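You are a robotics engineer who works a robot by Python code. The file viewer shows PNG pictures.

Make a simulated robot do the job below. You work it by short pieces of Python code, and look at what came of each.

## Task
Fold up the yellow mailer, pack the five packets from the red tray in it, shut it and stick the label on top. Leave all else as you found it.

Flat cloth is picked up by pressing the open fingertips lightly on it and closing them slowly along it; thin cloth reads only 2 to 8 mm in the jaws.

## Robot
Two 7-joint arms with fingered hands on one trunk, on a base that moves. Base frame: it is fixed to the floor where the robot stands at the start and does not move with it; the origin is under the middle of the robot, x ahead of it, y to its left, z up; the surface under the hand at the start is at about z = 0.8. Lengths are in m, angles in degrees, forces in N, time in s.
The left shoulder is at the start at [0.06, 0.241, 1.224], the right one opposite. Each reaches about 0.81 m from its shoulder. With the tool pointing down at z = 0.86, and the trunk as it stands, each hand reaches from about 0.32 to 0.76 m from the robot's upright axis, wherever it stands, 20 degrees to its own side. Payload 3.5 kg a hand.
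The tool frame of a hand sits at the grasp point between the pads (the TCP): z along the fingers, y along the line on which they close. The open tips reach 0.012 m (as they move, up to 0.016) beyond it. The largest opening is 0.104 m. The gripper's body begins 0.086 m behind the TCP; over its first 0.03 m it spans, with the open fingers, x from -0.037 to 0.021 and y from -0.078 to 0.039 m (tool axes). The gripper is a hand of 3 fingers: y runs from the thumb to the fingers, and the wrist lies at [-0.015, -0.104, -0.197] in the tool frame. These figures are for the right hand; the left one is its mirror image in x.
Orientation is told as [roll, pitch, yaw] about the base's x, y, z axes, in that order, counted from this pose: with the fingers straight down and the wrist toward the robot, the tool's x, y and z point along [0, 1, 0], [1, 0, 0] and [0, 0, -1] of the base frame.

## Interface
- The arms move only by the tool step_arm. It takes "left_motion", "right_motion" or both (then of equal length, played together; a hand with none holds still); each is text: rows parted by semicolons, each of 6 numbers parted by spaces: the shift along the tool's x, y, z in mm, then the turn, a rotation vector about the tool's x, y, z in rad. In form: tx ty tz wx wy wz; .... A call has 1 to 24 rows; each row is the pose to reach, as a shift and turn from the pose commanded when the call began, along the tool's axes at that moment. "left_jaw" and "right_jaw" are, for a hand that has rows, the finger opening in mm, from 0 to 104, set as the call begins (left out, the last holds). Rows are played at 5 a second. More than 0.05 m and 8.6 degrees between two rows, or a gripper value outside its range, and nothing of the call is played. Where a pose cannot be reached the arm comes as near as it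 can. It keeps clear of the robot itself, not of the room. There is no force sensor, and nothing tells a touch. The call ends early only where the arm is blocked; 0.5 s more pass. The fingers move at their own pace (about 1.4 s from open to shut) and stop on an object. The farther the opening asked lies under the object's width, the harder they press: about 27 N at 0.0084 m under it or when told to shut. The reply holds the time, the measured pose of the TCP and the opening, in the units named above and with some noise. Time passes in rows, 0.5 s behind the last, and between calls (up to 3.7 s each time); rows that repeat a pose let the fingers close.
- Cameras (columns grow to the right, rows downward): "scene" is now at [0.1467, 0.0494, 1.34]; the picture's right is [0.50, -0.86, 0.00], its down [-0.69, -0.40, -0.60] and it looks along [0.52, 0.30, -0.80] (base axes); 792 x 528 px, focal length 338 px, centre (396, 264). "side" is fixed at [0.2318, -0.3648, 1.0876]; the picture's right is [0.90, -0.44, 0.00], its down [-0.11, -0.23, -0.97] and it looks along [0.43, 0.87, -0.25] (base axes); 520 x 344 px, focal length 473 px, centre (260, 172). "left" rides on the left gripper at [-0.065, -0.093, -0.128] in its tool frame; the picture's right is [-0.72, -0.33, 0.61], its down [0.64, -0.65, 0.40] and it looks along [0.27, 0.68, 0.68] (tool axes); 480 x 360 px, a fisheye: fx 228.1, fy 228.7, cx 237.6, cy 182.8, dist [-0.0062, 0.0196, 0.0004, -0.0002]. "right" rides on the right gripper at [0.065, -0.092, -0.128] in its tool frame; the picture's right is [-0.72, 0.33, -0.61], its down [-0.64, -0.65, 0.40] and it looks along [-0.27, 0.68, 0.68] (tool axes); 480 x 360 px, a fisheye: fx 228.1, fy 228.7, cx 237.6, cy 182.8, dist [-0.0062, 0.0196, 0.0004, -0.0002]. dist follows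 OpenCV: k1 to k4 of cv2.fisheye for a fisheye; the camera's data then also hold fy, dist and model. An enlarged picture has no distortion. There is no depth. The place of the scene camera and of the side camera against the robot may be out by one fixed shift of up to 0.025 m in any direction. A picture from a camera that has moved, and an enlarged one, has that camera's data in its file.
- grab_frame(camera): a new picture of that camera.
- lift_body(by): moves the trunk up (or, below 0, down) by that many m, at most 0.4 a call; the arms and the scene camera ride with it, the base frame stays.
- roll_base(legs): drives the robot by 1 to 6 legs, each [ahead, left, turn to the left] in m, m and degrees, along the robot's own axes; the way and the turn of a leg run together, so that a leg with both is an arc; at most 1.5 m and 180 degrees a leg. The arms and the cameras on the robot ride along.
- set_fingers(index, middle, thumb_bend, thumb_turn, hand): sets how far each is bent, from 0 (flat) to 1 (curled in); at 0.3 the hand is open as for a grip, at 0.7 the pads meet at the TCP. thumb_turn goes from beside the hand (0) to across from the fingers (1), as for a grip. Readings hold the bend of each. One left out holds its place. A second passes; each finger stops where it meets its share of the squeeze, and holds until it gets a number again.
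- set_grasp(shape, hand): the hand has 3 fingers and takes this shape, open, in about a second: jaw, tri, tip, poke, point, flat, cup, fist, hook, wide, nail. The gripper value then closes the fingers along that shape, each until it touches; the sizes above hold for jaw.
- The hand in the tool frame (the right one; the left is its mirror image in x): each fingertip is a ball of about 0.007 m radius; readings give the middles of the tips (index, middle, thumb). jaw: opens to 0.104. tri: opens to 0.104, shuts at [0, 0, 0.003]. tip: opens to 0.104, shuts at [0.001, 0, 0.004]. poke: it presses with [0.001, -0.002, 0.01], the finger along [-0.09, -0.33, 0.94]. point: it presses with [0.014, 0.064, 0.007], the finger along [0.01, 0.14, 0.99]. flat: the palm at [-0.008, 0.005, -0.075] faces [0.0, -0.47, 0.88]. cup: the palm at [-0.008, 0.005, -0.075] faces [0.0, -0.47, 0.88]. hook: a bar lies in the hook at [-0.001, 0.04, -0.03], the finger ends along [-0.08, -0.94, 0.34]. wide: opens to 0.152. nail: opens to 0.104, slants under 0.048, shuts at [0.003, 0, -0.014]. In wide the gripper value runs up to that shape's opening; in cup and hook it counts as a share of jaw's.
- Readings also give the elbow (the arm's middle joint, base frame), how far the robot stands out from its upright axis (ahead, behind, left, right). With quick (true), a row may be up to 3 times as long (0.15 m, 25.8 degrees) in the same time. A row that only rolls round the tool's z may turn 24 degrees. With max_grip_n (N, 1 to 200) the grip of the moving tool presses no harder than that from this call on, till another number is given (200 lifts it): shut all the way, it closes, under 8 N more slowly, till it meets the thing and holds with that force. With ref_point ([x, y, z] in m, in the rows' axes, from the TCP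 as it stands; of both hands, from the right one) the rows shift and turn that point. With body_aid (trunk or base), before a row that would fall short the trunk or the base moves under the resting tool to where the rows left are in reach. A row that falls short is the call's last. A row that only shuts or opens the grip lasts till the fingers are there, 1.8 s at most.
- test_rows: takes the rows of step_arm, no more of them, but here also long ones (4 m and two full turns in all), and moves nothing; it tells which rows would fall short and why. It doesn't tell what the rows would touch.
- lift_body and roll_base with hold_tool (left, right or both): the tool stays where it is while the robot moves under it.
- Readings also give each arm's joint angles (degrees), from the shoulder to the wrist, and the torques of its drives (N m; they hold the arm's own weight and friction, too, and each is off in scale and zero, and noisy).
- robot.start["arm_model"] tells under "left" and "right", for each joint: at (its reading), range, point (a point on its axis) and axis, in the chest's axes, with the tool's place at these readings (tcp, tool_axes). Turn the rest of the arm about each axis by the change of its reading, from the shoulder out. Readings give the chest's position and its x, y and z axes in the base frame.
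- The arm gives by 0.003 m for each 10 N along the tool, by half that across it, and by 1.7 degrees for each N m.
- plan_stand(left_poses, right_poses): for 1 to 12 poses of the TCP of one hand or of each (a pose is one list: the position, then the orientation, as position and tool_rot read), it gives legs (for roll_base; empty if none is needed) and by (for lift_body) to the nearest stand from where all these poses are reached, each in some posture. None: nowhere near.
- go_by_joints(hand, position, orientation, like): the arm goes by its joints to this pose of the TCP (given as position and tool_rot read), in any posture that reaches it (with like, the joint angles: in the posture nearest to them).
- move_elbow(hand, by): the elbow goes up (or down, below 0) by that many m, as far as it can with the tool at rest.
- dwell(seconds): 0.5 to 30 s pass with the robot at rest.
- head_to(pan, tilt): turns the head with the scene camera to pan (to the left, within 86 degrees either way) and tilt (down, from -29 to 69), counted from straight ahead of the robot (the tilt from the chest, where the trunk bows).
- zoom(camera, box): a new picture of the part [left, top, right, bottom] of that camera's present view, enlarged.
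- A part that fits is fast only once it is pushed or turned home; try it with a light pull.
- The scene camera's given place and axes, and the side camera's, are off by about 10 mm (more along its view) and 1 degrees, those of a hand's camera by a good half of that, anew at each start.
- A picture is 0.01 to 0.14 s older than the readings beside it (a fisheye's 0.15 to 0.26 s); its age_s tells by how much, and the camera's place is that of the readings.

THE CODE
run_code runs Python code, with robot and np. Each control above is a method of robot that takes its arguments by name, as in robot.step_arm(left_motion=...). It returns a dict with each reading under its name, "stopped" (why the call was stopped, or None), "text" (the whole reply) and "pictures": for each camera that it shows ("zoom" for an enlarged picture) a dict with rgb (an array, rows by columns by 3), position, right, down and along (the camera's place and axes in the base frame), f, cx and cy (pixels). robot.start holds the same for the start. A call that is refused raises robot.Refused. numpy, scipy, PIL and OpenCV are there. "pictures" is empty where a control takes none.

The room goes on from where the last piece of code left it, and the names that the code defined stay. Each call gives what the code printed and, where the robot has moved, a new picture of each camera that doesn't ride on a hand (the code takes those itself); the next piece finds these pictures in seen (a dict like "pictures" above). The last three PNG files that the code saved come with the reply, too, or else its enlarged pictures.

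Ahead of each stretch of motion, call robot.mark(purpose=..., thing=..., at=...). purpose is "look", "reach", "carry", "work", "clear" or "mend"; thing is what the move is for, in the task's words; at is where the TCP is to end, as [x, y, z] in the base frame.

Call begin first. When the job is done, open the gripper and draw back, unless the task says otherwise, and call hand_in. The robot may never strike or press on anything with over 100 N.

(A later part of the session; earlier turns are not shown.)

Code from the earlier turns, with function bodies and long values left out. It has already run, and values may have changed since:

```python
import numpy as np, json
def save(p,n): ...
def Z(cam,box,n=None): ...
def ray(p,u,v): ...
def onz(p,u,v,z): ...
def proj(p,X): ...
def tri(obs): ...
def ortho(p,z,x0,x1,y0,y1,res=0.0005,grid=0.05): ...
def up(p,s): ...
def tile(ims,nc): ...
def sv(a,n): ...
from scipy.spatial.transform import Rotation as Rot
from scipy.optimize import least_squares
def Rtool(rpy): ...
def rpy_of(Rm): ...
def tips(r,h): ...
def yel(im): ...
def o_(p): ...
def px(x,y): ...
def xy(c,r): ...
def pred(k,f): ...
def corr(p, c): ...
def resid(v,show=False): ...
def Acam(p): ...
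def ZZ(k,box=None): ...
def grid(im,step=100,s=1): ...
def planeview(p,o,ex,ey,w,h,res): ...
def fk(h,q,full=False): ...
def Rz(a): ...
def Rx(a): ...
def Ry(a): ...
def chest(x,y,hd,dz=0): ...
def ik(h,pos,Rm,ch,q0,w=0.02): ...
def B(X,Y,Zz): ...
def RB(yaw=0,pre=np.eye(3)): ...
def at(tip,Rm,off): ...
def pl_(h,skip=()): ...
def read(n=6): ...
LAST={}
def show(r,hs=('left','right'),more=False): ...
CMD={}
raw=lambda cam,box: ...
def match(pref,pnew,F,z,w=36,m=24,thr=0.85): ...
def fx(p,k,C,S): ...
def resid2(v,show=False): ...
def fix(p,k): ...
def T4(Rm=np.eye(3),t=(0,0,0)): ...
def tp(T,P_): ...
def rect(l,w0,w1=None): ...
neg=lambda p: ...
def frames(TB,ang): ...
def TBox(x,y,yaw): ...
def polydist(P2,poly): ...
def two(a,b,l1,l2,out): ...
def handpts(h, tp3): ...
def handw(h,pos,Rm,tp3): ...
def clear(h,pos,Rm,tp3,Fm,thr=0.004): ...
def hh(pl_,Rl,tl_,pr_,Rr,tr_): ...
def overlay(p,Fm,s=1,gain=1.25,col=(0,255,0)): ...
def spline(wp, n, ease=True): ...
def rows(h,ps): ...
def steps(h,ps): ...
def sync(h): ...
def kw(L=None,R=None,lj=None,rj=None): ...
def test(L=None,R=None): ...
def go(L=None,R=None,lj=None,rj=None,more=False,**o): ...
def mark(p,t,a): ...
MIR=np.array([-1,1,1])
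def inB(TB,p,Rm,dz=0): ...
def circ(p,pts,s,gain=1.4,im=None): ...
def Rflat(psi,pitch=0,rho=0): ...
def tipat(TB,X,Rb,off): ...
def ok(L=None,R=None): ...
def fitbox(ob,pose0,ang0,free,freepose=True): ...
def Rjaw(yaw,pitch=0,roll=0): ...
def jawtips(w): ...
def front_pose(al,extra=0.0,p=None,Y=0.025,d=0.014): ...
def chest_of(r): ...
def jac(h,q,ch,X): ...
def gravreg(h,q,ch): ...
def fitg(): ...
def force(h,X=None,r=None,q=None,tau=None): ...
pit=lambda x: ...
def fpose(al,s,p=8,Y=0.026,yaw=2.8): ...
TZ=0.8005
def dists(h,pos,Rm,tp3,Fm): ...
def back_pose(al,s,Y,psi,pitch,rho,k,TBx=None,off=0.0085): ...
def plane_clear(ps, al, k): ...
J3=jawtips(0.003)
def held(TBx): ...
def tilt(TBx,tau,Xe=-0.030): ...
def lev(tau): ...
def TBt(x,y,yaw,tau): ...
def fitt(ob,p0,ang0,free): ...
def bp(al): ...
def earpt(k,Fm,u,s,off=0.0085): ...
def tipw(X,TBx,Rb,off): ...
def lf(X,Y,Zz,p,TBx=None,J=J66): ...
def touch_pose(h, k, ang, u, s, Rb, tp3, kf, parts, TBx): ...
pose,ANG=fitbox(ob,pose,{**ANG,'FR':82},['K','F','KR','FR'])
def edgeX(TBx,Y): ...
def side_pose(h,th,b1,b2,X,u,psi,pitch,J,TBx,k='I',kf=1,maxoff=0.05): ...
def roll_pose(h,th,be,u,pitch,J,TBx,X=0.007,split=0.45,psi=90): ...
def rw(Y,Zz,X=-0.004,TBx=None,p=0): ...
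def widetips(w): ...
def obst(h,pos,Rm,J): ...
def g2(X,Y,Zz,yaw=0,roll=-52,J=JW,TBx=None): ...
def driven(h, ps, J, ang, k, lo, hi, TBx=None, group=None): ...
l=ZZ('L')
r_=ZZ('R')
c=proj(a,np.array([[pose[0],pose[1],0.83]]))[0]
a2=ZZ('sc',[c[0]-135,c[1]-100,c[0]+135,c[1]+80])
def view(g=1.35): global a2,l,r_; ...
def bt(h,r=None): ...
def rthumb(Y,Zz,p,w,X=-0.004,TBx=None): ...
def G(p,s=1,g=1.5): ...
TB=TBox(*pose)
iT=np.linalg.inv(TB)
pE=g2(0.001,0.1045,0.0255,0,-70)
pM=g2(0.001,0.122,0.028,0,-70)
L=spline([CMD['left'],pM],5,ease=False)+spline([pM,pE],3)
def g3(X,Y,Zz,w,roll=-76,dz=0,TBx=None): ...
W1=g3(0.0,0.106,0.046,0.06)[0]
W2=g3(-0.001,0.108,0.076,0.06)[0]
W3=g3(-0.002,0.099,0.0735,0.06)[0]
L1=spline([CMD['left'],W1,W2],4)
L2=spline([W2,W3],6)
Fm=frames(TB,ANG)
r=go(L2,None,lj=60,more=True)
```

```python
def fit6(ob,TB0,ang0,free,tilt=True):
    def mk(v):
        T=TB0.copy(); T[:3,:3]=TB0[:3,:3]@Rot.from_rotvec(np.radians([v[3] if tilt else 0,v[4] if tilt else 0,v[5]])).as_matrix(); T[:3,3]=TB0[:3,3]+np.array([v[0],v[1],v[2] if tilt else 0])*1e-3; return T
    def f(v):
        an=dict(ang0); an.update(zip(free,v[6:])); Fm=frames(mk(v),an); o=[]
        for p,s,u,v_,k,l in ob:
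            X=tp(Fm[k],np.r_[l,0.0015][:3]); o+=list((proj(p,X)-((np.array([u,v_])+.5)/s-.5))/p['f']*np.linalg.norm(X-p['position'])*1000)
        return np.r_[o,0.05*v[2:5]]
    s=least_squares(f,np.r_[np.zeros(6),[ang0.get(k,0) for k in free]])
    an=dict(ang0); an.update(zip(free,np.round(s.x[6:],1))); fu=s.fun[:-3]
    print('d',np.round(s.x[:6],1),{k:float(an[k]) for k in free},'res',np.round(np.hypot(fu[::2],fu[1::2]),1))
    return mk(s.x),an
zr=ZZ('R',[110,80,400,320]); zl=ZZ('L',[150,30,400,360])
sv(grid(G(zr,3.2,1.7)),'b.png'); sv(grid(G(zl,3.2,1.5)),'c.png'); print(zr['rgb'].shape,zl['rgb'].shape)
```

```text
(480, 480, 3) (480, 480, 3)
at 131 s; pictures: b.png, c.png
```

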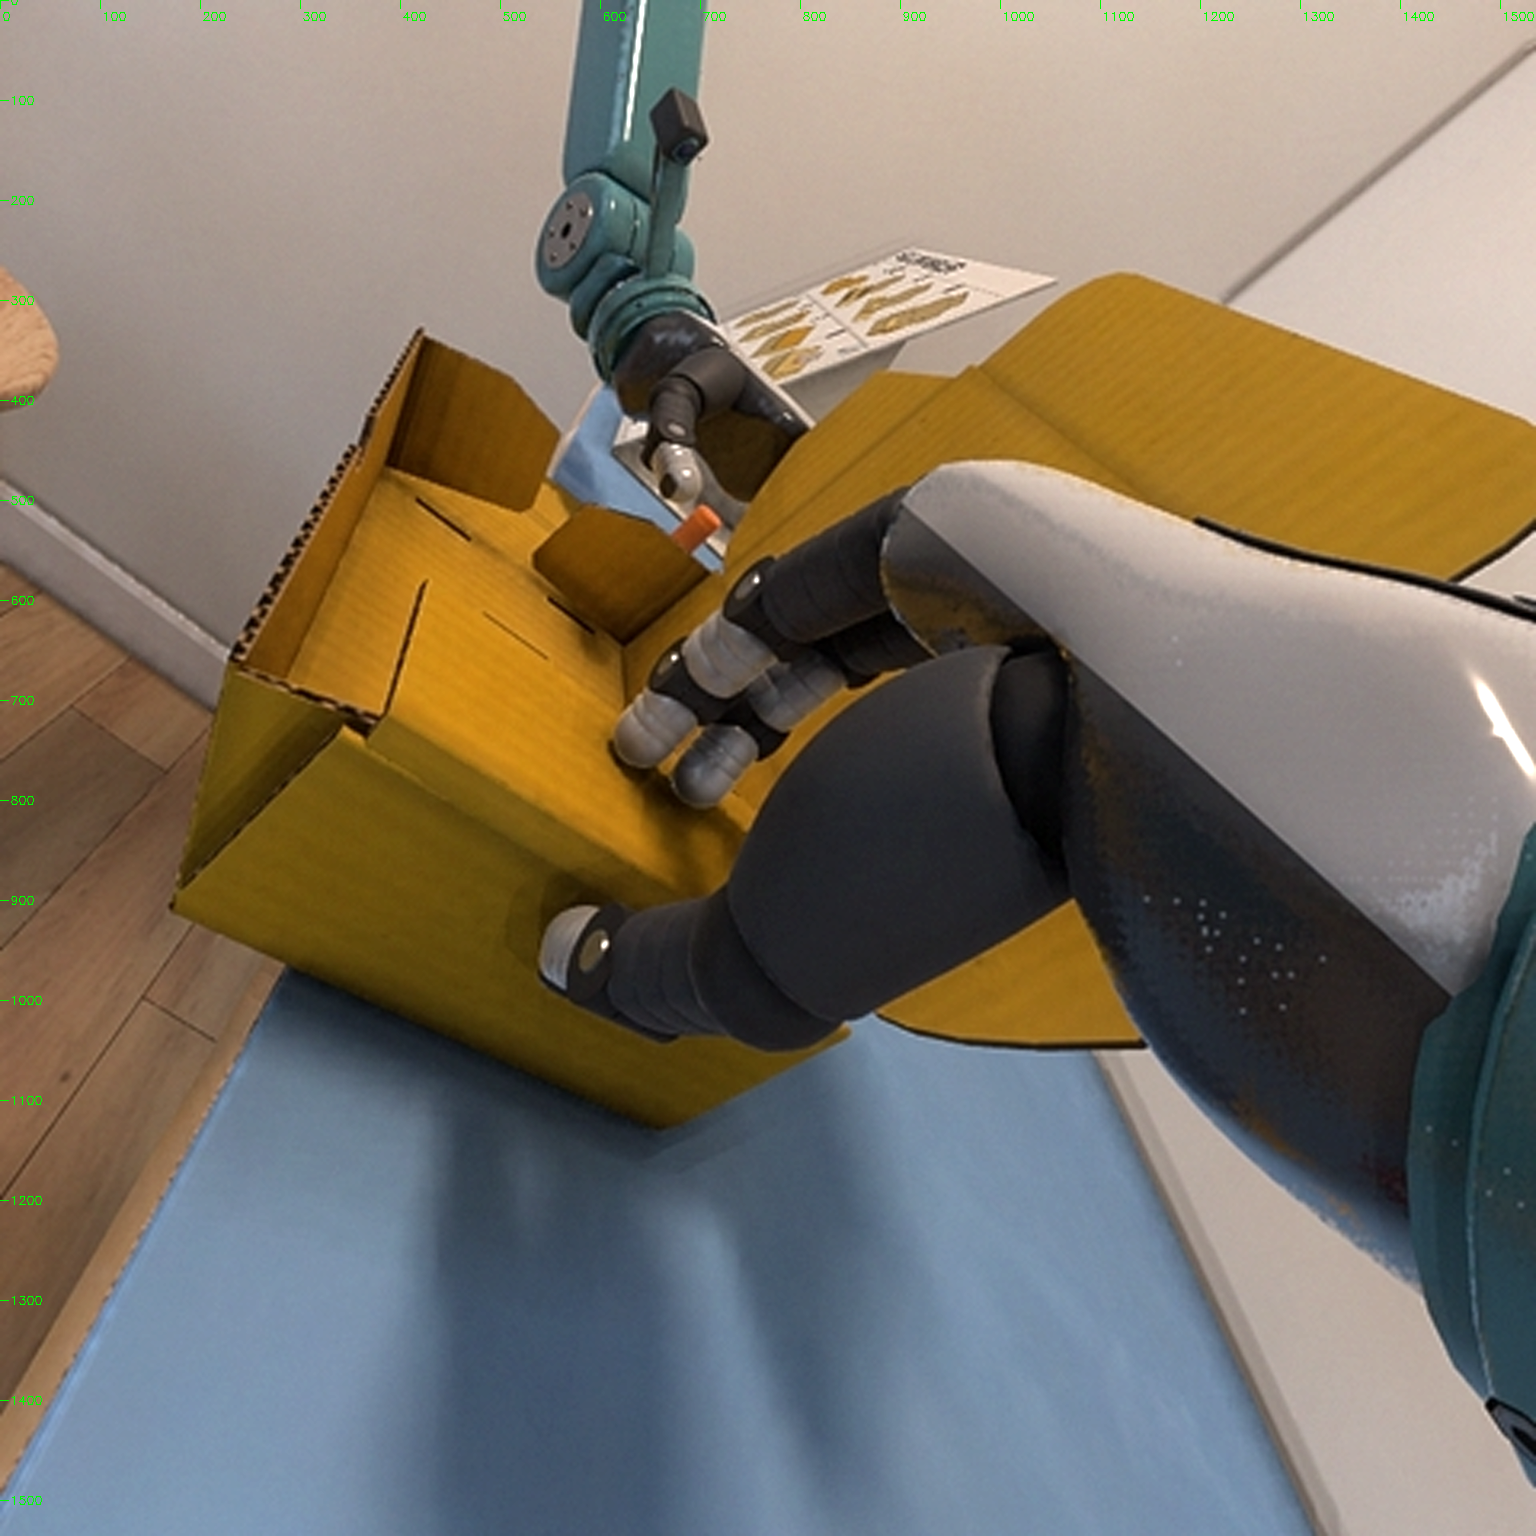

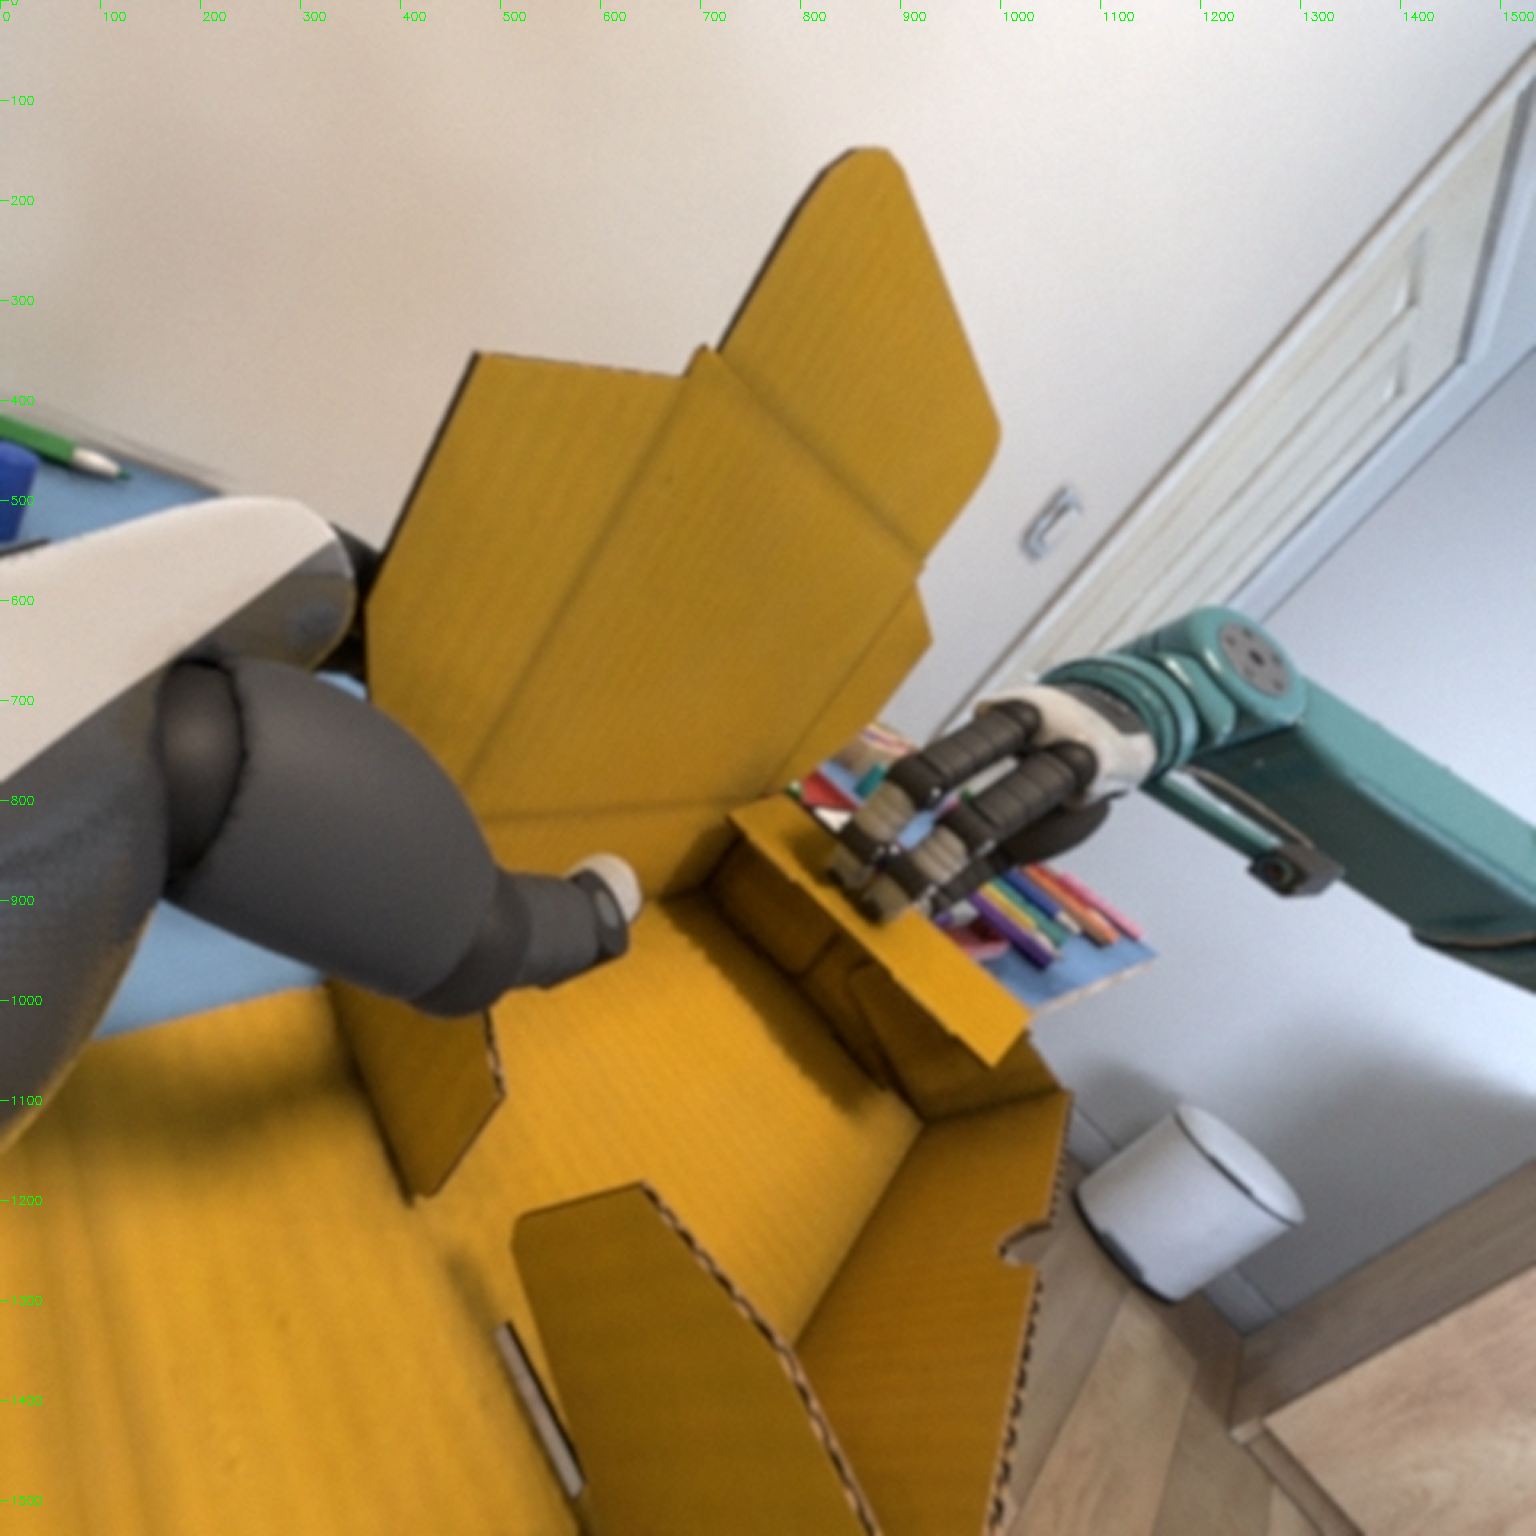

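```python
a2=ZZ('sc',[c[0]-135,c[1]-110,c[0]+135,c[1]+70]); sv(grid(G(a2,2.2,1.35)),'a.png')
```

```text
at 131 s; pictures: a.png
```

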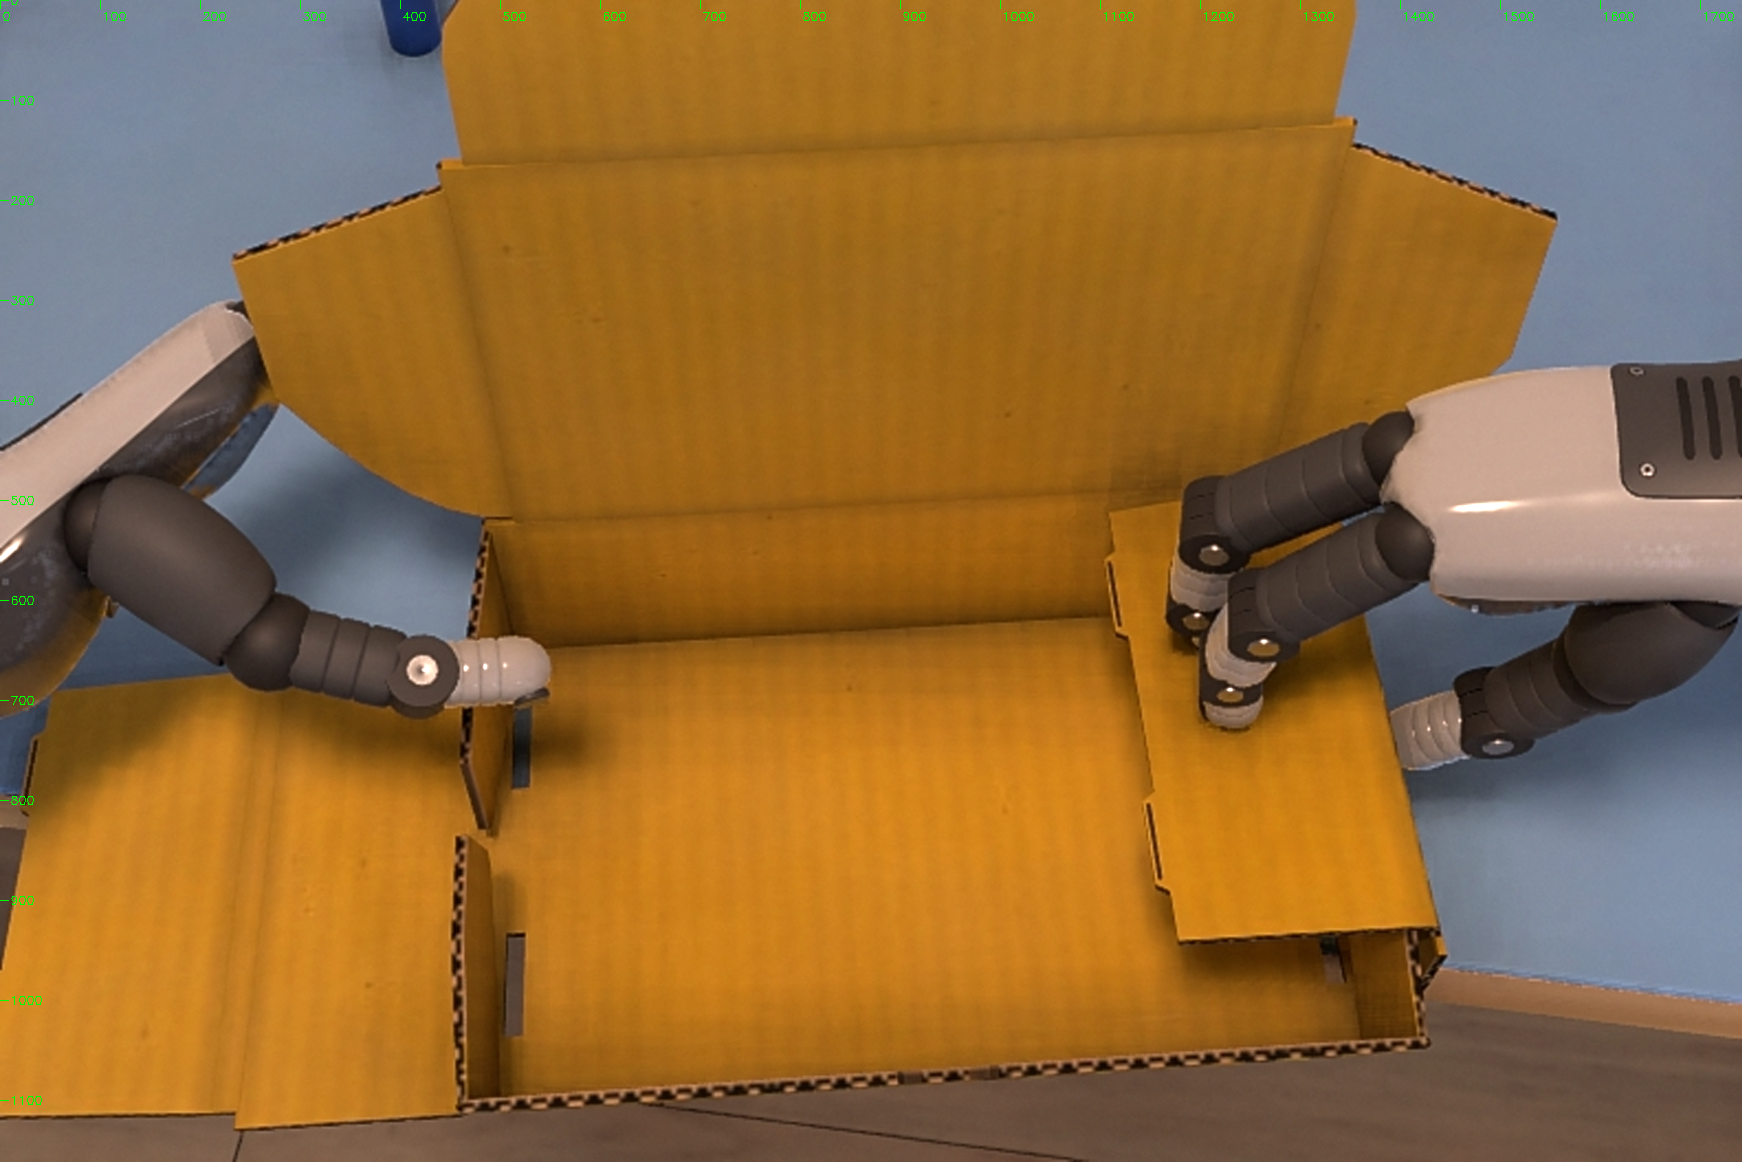

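```python
ob=[(a2,2.2,515,984,'base',(-0.0335,0.101)),(a2,2.2,1426,1043,'F',(0.057,0.1045,0)),(a2,2.2,461,1106,'F',(0.057,-0.1045,0)),(a2,2.2,484,521,'K',(0.0575,0.1045,0)),
(a2,2.2,1178,940,'RI',(0.0545,-0.058,0)),(a2,2.2,1109,512,'RI',(0.0545,0.058,-0.0015)),(a2,2.2,483,829,'KL',(0.0595,-0.006,0)),(a2,2.2,461,838,'FL',(0.0595,0.04,0)),(a2,2.2,1557,218,'DR',(0.0485,0.1)),(a2,2.2,236,1127,'LO',(0.057,0.065)),(a2,2.2,234,261,'DL',(0.0485,-0.1)),
(a2,2.2,440,167,'lid',(0.124,0.0965)),(a2,2.2,1355,123,'lid',(0.124,-0.0965)),
(zr,3.2,421,330,'F',(0.057,-0.1045,0)),(zr,3.2,236,657,'F',(0.057,0.1045,0)),(zr,3.2,443,519,'base',(-0.0335,0.101)),(zr,3.2,572,615,'base',(0.0335,0.101)),(zr,3.2,174,908,'RO',(0,-0.065,-0.0015)),(zr,3.2,660,1131,'RO',(0,0.065,-0.0015)),(zr,3.2,975,367,'lid',(0.124,0.0965)),(zr,3.2,560,433,'FL',(0.0595,0.04)),(zr,3.2,427,581,'RI',(0.0545,-0.058,-0.0015)),(zr,3.2,849,1030,'RO',(0.057,0.065,-0.0015)),
(zl,3.2,705,346,'lid',(0.124,0.0965)),(zl,3.2,477,353,'DL',(0.0485,-0.1)),(zl,3.2,1068,1095,'F',(0.057,0.1045,0)),(zl,3.2,540,1407,'base',(-0.0335,0.101)),(zl,3.2,993,1065,'RI',(0.0545,-0.058,0)),(zl,3.2,931,641,'DR',(0.0485,0.1))]
TB6,an6=fit6(ob,TB,{**ANG,'K':88},['F','K','FL','KL','RI','DR','DL','lid','RO','LO'])
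print(np.round(TB6,4))
print('corners z',[np.round(tp(TB6,[x,y,0])-[0,0,TZ],4).tolist() for x in(-.065,.065) for y in(-.108,.108)])
sv(overlay(a2,frames(TB6,an6),2.0),'a.png')
print([edgeX(TB6,Y) for Y in(-0.108,0,0.108,0.2)])
```

```text
d [-21.6   3.8   0.3  -0.1  -0.4  12.5] {'F': 70.0, 'K': 90.3, 'FL': 88.3, 'KL': 84.2, 'RI': 54.8, 'DR': 10.8, 'DL': 3.8, 'lid': -5.5, 'RO': 84.7, 'LO': -5.1} res [3.3 1.4 2.6 1.5 0.2 2.2 0.6 3.1 0.8 3.5 1.5 3.1 1.1 4.2 0.9 3.  3.5 2.6
 2.4 4.9 3.  3.  1.4 2.  1.7 2.4 1.2 2.5 1. ]
[[ 9.578e-01 -2.873e-01 -8.000e-03  4.267e-01]
 [ 2.873e-01  9.578e-01  8.000e-04  2.165e-01]
 [ 7.400e-03 -3.000e-03  1.000e+00  8.008e-01]
 [ 0.000e+00  0.000e+00  0.000e+00  1.000e+00]]
corners z [[0.3954, 0.0944, 0.0002], [0.3334, 0.3013, -0.0005], [0.5199, 0.1317, 0.0012], [0.4579, 0.3386, 0.0005]]
[-0.03993025132579286, -0.020110549671306155, -0.00029084801681944494, 0.01659260154070627]
at 131 s; pictures: a.png
```

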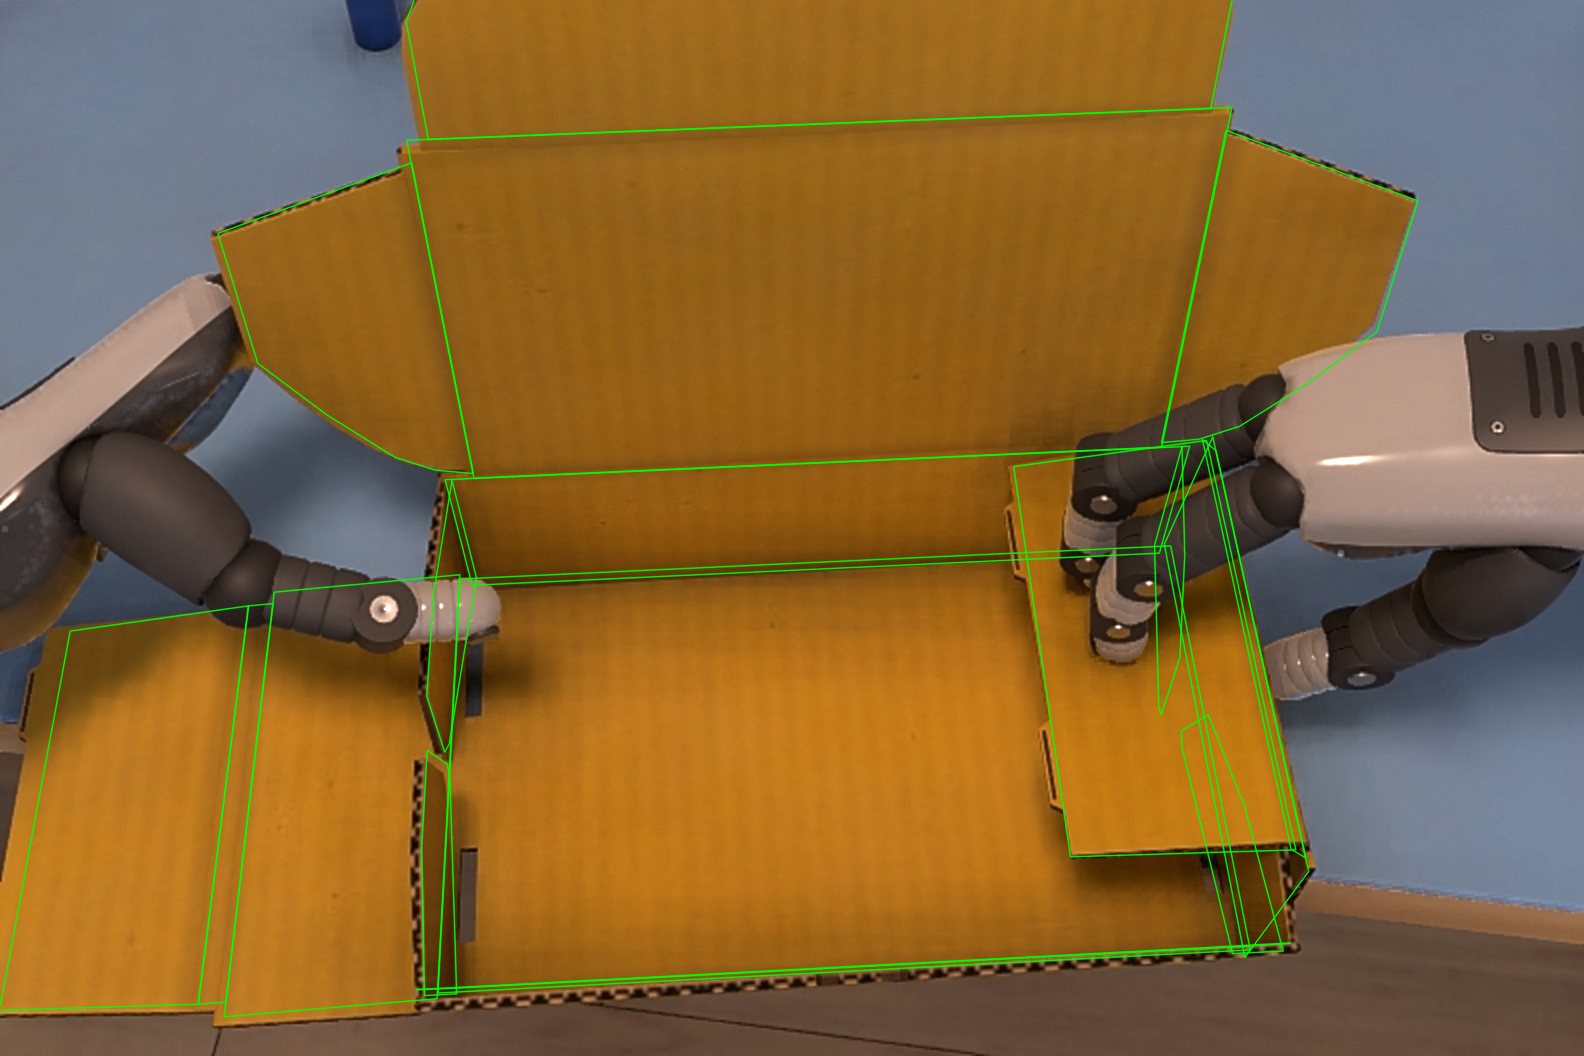

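```python
ob_sc=[o for o in ob if o[0] is a2]
pose2,an2=fitbox(ob_sc,(0.4267,0.2165,16.7),{**an6,'lid':0,'LO':0,'RO':87},['F','K','FL','KL','RI','DR','DL','lid'])
T6,an7=fit6(ob_sc,TBox(*pose2),an2,['F','K','FL','KL','RI','DR','DL','lid'])
for nm,TT in(('sc',TBox(*pose2)),('all',TB6)):
    i_=np.linalg.inv(TT)
    ps=(np.array(LAST['left_position']),Rtool(LAST['left_tool_rot']))
    print(nm,np.round(np.array([tp(i_,ps[0]+ps[1]@(j*MIR)) for j in jawtips(0.056)])*1000).tolist(),np.round(np.array([tp(i_,x) for x in tips(LAST,'right')])*1000).tolist())
sv(overlay(a2,frames(TBox(*pose2),an2),2.0),'a.png'); sv(overlay(zr,frames(TBox(*pose2),an2),2.6,1.6),'b.png')
print(r['text'][-420:])
```

```text
pose [ 0.4241  0.2158 17.3682] {'F': 70.9, 'FR': 98.0, 'FL': 87.6, 'K': 85.9, 'lid': 1.4, 'DR': 8.6, 'KR': 98.0, 'KL': 85.1, 'RO': 87.0, 'RS': 45.0, 'RI': 50.1, 'DL': 1.3, 'LO': 0.0} res [0.5 0.4 0.1 0.9 1.7 1.6 0.3 0.3 0.5 1.3 0.6 1.  0.6]
d [-0.8 -0.3  2.5 -0.   0.5  0.1] {'F': 70.0, 'K': 86.5, 'FL': 88.0, 'KL': 85.3, 'RI': 52.6, 'DR': 9.1, 'DL': 1.1, 'lid': 1.7} res [0.2 0.9 0.3 0.6 1.3 1.4 0.4 0.7 0.3 0.7 0.1 0.5 0.1]
sc [[75.0, 74.0, 91.0], [78.0, 76.0, 75.0], [8.0, 94.0, 76.0]] [[-3.0, -74.0, 72.0], [14.0, -77.0, 73.0], [-7.0, -121.0, 53.0]]
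all [[72.0, 74.0, 91.0], [75.0, 77.0, 74.0], [5.0, 94.0, 75.0]] [[-5.0, -74.0, 71.0], [13.0, -77.0, 72.0], [-8.0, -121.0, 52.0]]
.61, 3.98, 3.34, 0.4, 0.27, 0.18]
right_elbow: [0.2931, -0.2534, 1.0223]
left joints allow a turn about the tool's z of: [80.0, -60.0]
trunk travel left (down, up): [-0.32, 0.434]
robot x, y, heading: [0.0282, 0.1278, 11.0]
stands out: [0.519, 0.24, 0.53, 0.505]
chest position: [0.0699, 0.1373, 1.2254]
chest axes: [[0.9751, 0.191, -0.1123], [-0.1923, 0.9813, 0.0], [0.1102, 0.0216, 0.9937]]
head pan, tilt: [2.1, 53.9]
at 131 s; pictures: a.png, b.png
```

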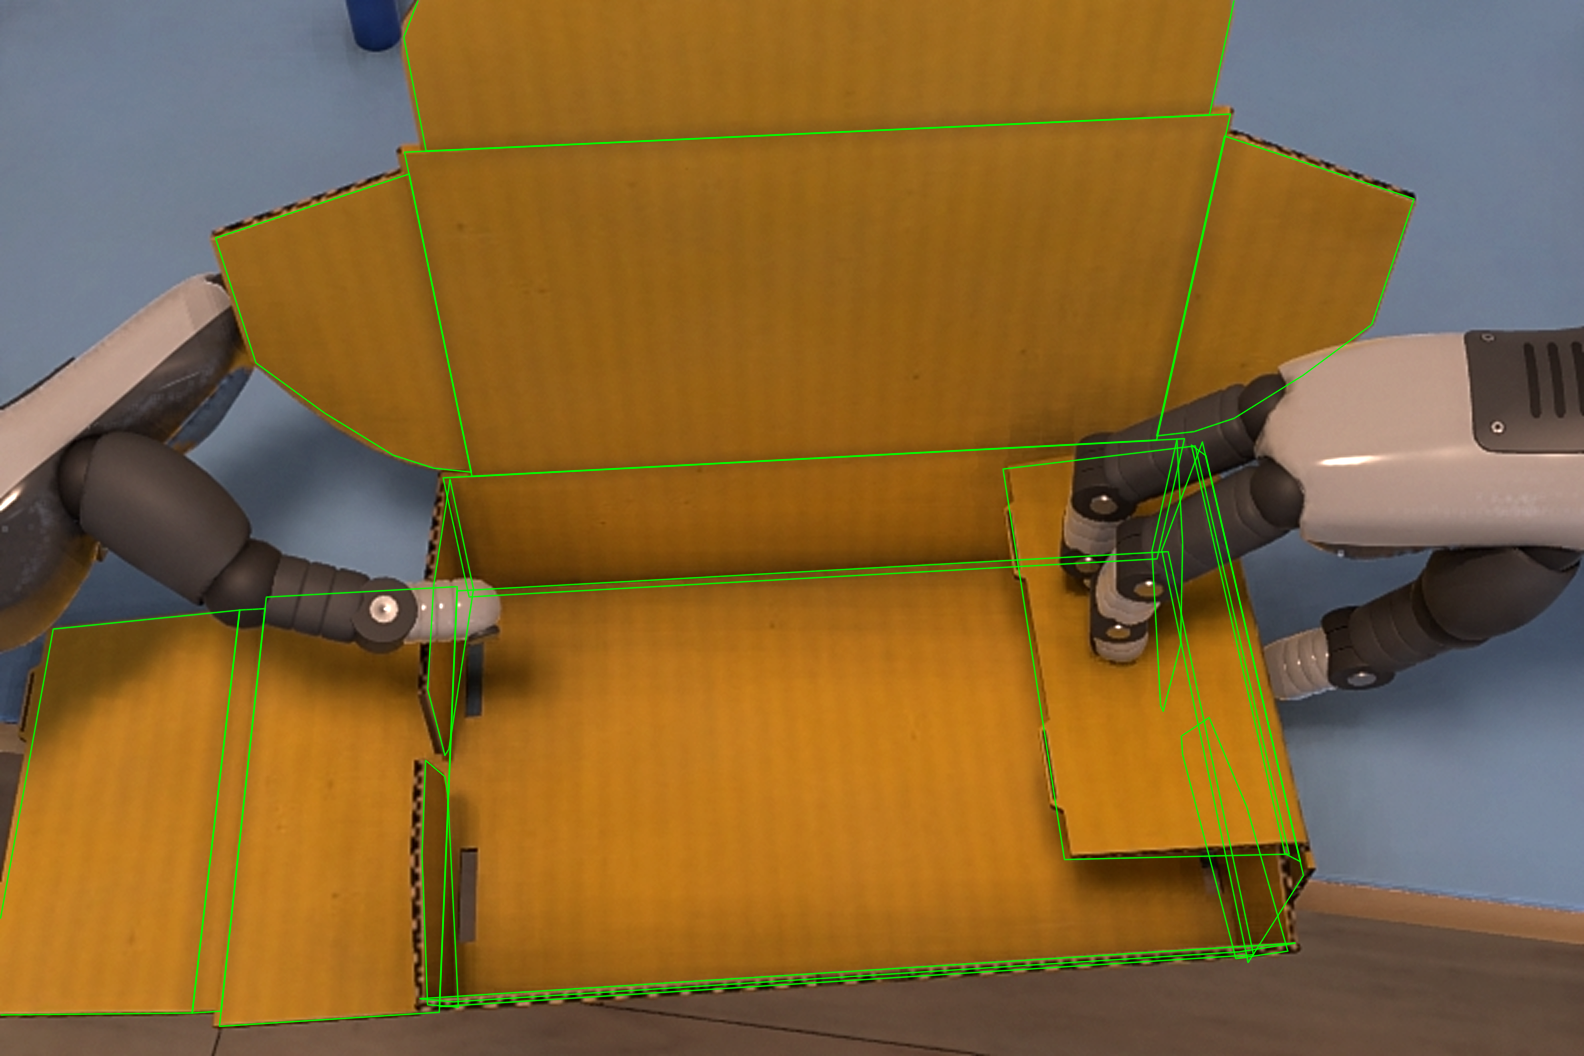

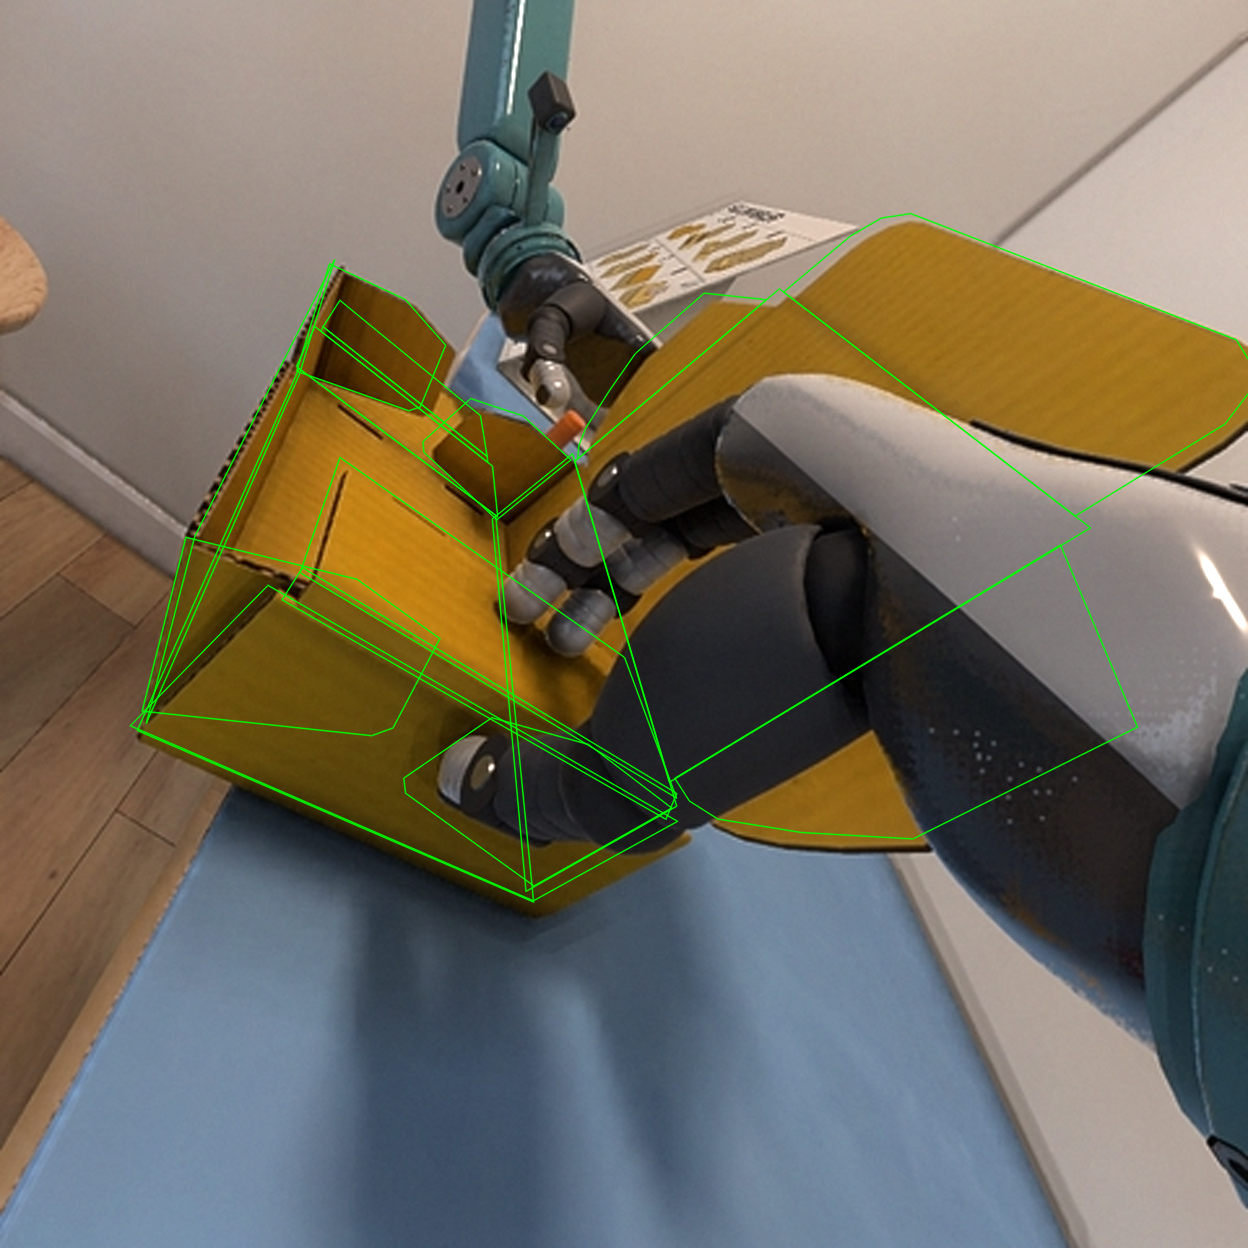

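```python
TB0=TB.copy(); pose=pose2; ANG.update(an2); TB=TBox(*pose); iT=np.linalg.inv(TB)
Rp=Rjaw(-8,0,-78)@Rz(3)
print(np.round(Rp,2))
Rp=Rjaw(-8,0,-78)@Rz(-3) if (Rjaw(-8,0,-78)@Rz(-3))[2,1]<0 else Rp
print(np.round(Rp,2))
pP=inB(TB,np.array([0.0715,0.087,0.081]),Rp)
print(clear('left',*pP,J3,frames(TB,{**ANG,'K':84,'lid':0}),0.004),obst('left',*pP,J3))
L=[spline([CMD['left'],pP],10,ease=False)[i] for i in (4,7,9,9)]
for p_,w in zip(L,(0.056,0.04,0.025,0.012)): print(clear('left',*p_,jawtips(w),frames(TB,{**ANG,'K':82}),0.004))
print(ok(L,None))
```

```text
[[ 0.08  0.99 -0.14]
 [ 0.2  -0.15 -0.97]
 [-0.98  0.05 -0.21]]
[[-0.02  0.99 -0.14]
 [ 0.21 -0.13 -0.97]
 [-0.98 -0.05 -0.21]]
['lid/index:-1', 'lid/middle:-0', 'lid/thumb:2', 'DL/thumb:4'] {'orange cap': 81, 'blue cap': 176, 'card': 91}
[]
[]
[]
['lid/index:1', 'lid/middle:2']
True
at 131 s; pictures: scene, side
```

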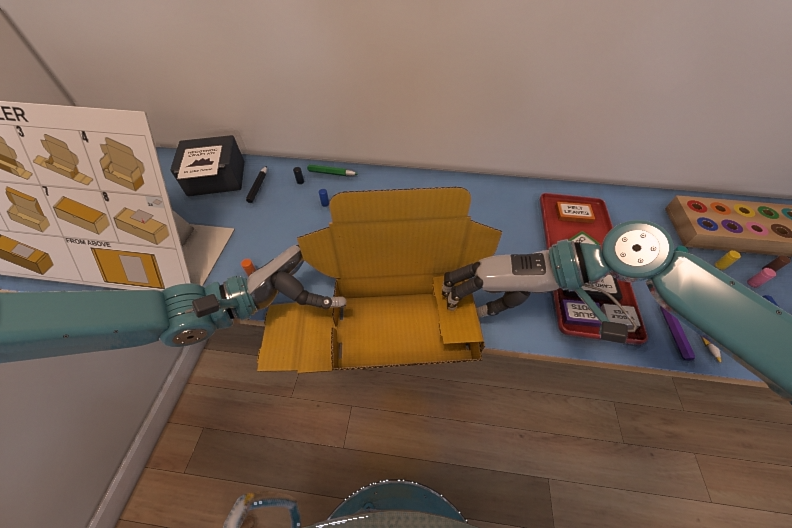

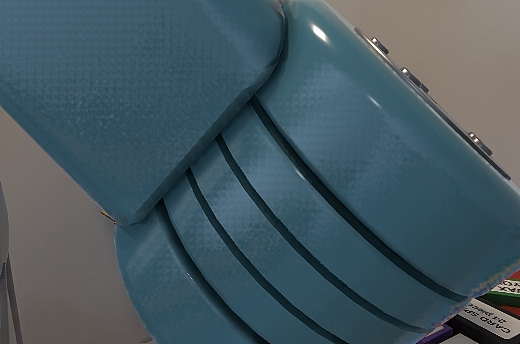

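```python
Rp=Rjaw(-8,0,-78)@Rz(-6); pP=inB(TB,np.array([0.0715,0.087,0.081]),Rp)
L=[spline([CMD['left'],pP],10,ease=False)[i] for i in (4,7,9,9,9)]
mark('mend','yellow mailer, turned toward the table edge',pP[0])
r=go(L,None,lj=0,more=True)
print(bt('left'),bt('right'),force('left'),force('right'))
def view(g=1.35,s=2.2,dy=0):
    global a2,l,r_
    a2=ZZ('sc',[c[0]-135,c[1]-110+dy,c[0]+135,c[1]+70+dy]); l=ZZ('L'); r_=ZZ('R')
    sv(tile([G(l,1.9,1.3),G(r_,1.9,1.3)],2),'b.png'); sv(grid(G(a2,s,g)),'a.png')
view()
```

```text
t 132.2 stopped: None
left: p[0.4663, 0.3193, 0.8826] r[-77.9, 5.8, 10.5] w0.0237 b[0.61, 0.62, 0.6, 1.0] q[56.4, 52.6, -96.8, 94.9, 58.2, 21.2, 87.1] dev mm [-0.1 -0.9  1.1] deg [ 0.  -0.1 -0.1]
   tips(tool) [[-0.0064, 0.0183, 0.0043], [0.0107, 0.0169, 0.0045], [0.0002, -0.0216, 0.003]] tau [8.29, 3.3, 4.97, 2.55, -0.07, 0.94, -0.12] elbow [0.1523, 0.6262, 1.0884]
right: p[0.4518, 0.1215, 0.8666] r[-0.2, -22.8, 95.8] w0.0347 b[0.57, 0.56, 0.57, 1.0] q[32.7, 41.8, -44.7, 101.3, 96.8, -52.8, -61.5] dev mm [ 0.2 -1.6  1.1] deg [-0.2 -0.2  0.2]
   tips(tool) [[0.0064, 0.024, 0.004], [-0.0106, 0.0263, 0.0048], [0.0002, -0.0266, 0.0037]] tau [10.22, 4.49, 4.06, 3.47, 0.37, 0.23, 0.13] elbow [0.2926, -0.2562, 1.0159]
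[[89.1 78.4 85.6]
 [86.4 82.2 69. ]
 [49.4 85.9 83.5]] [[  -3.3  -73.8   71.7]
 [  13.9  -74.8   71.9]
 [  -6.6 -120.9   52.4]] [ 1.4 -0.3 -0.3] [-0.3 -0.6  2.2]
at 132 s; pictures: scene, side, b.png, a.png
```

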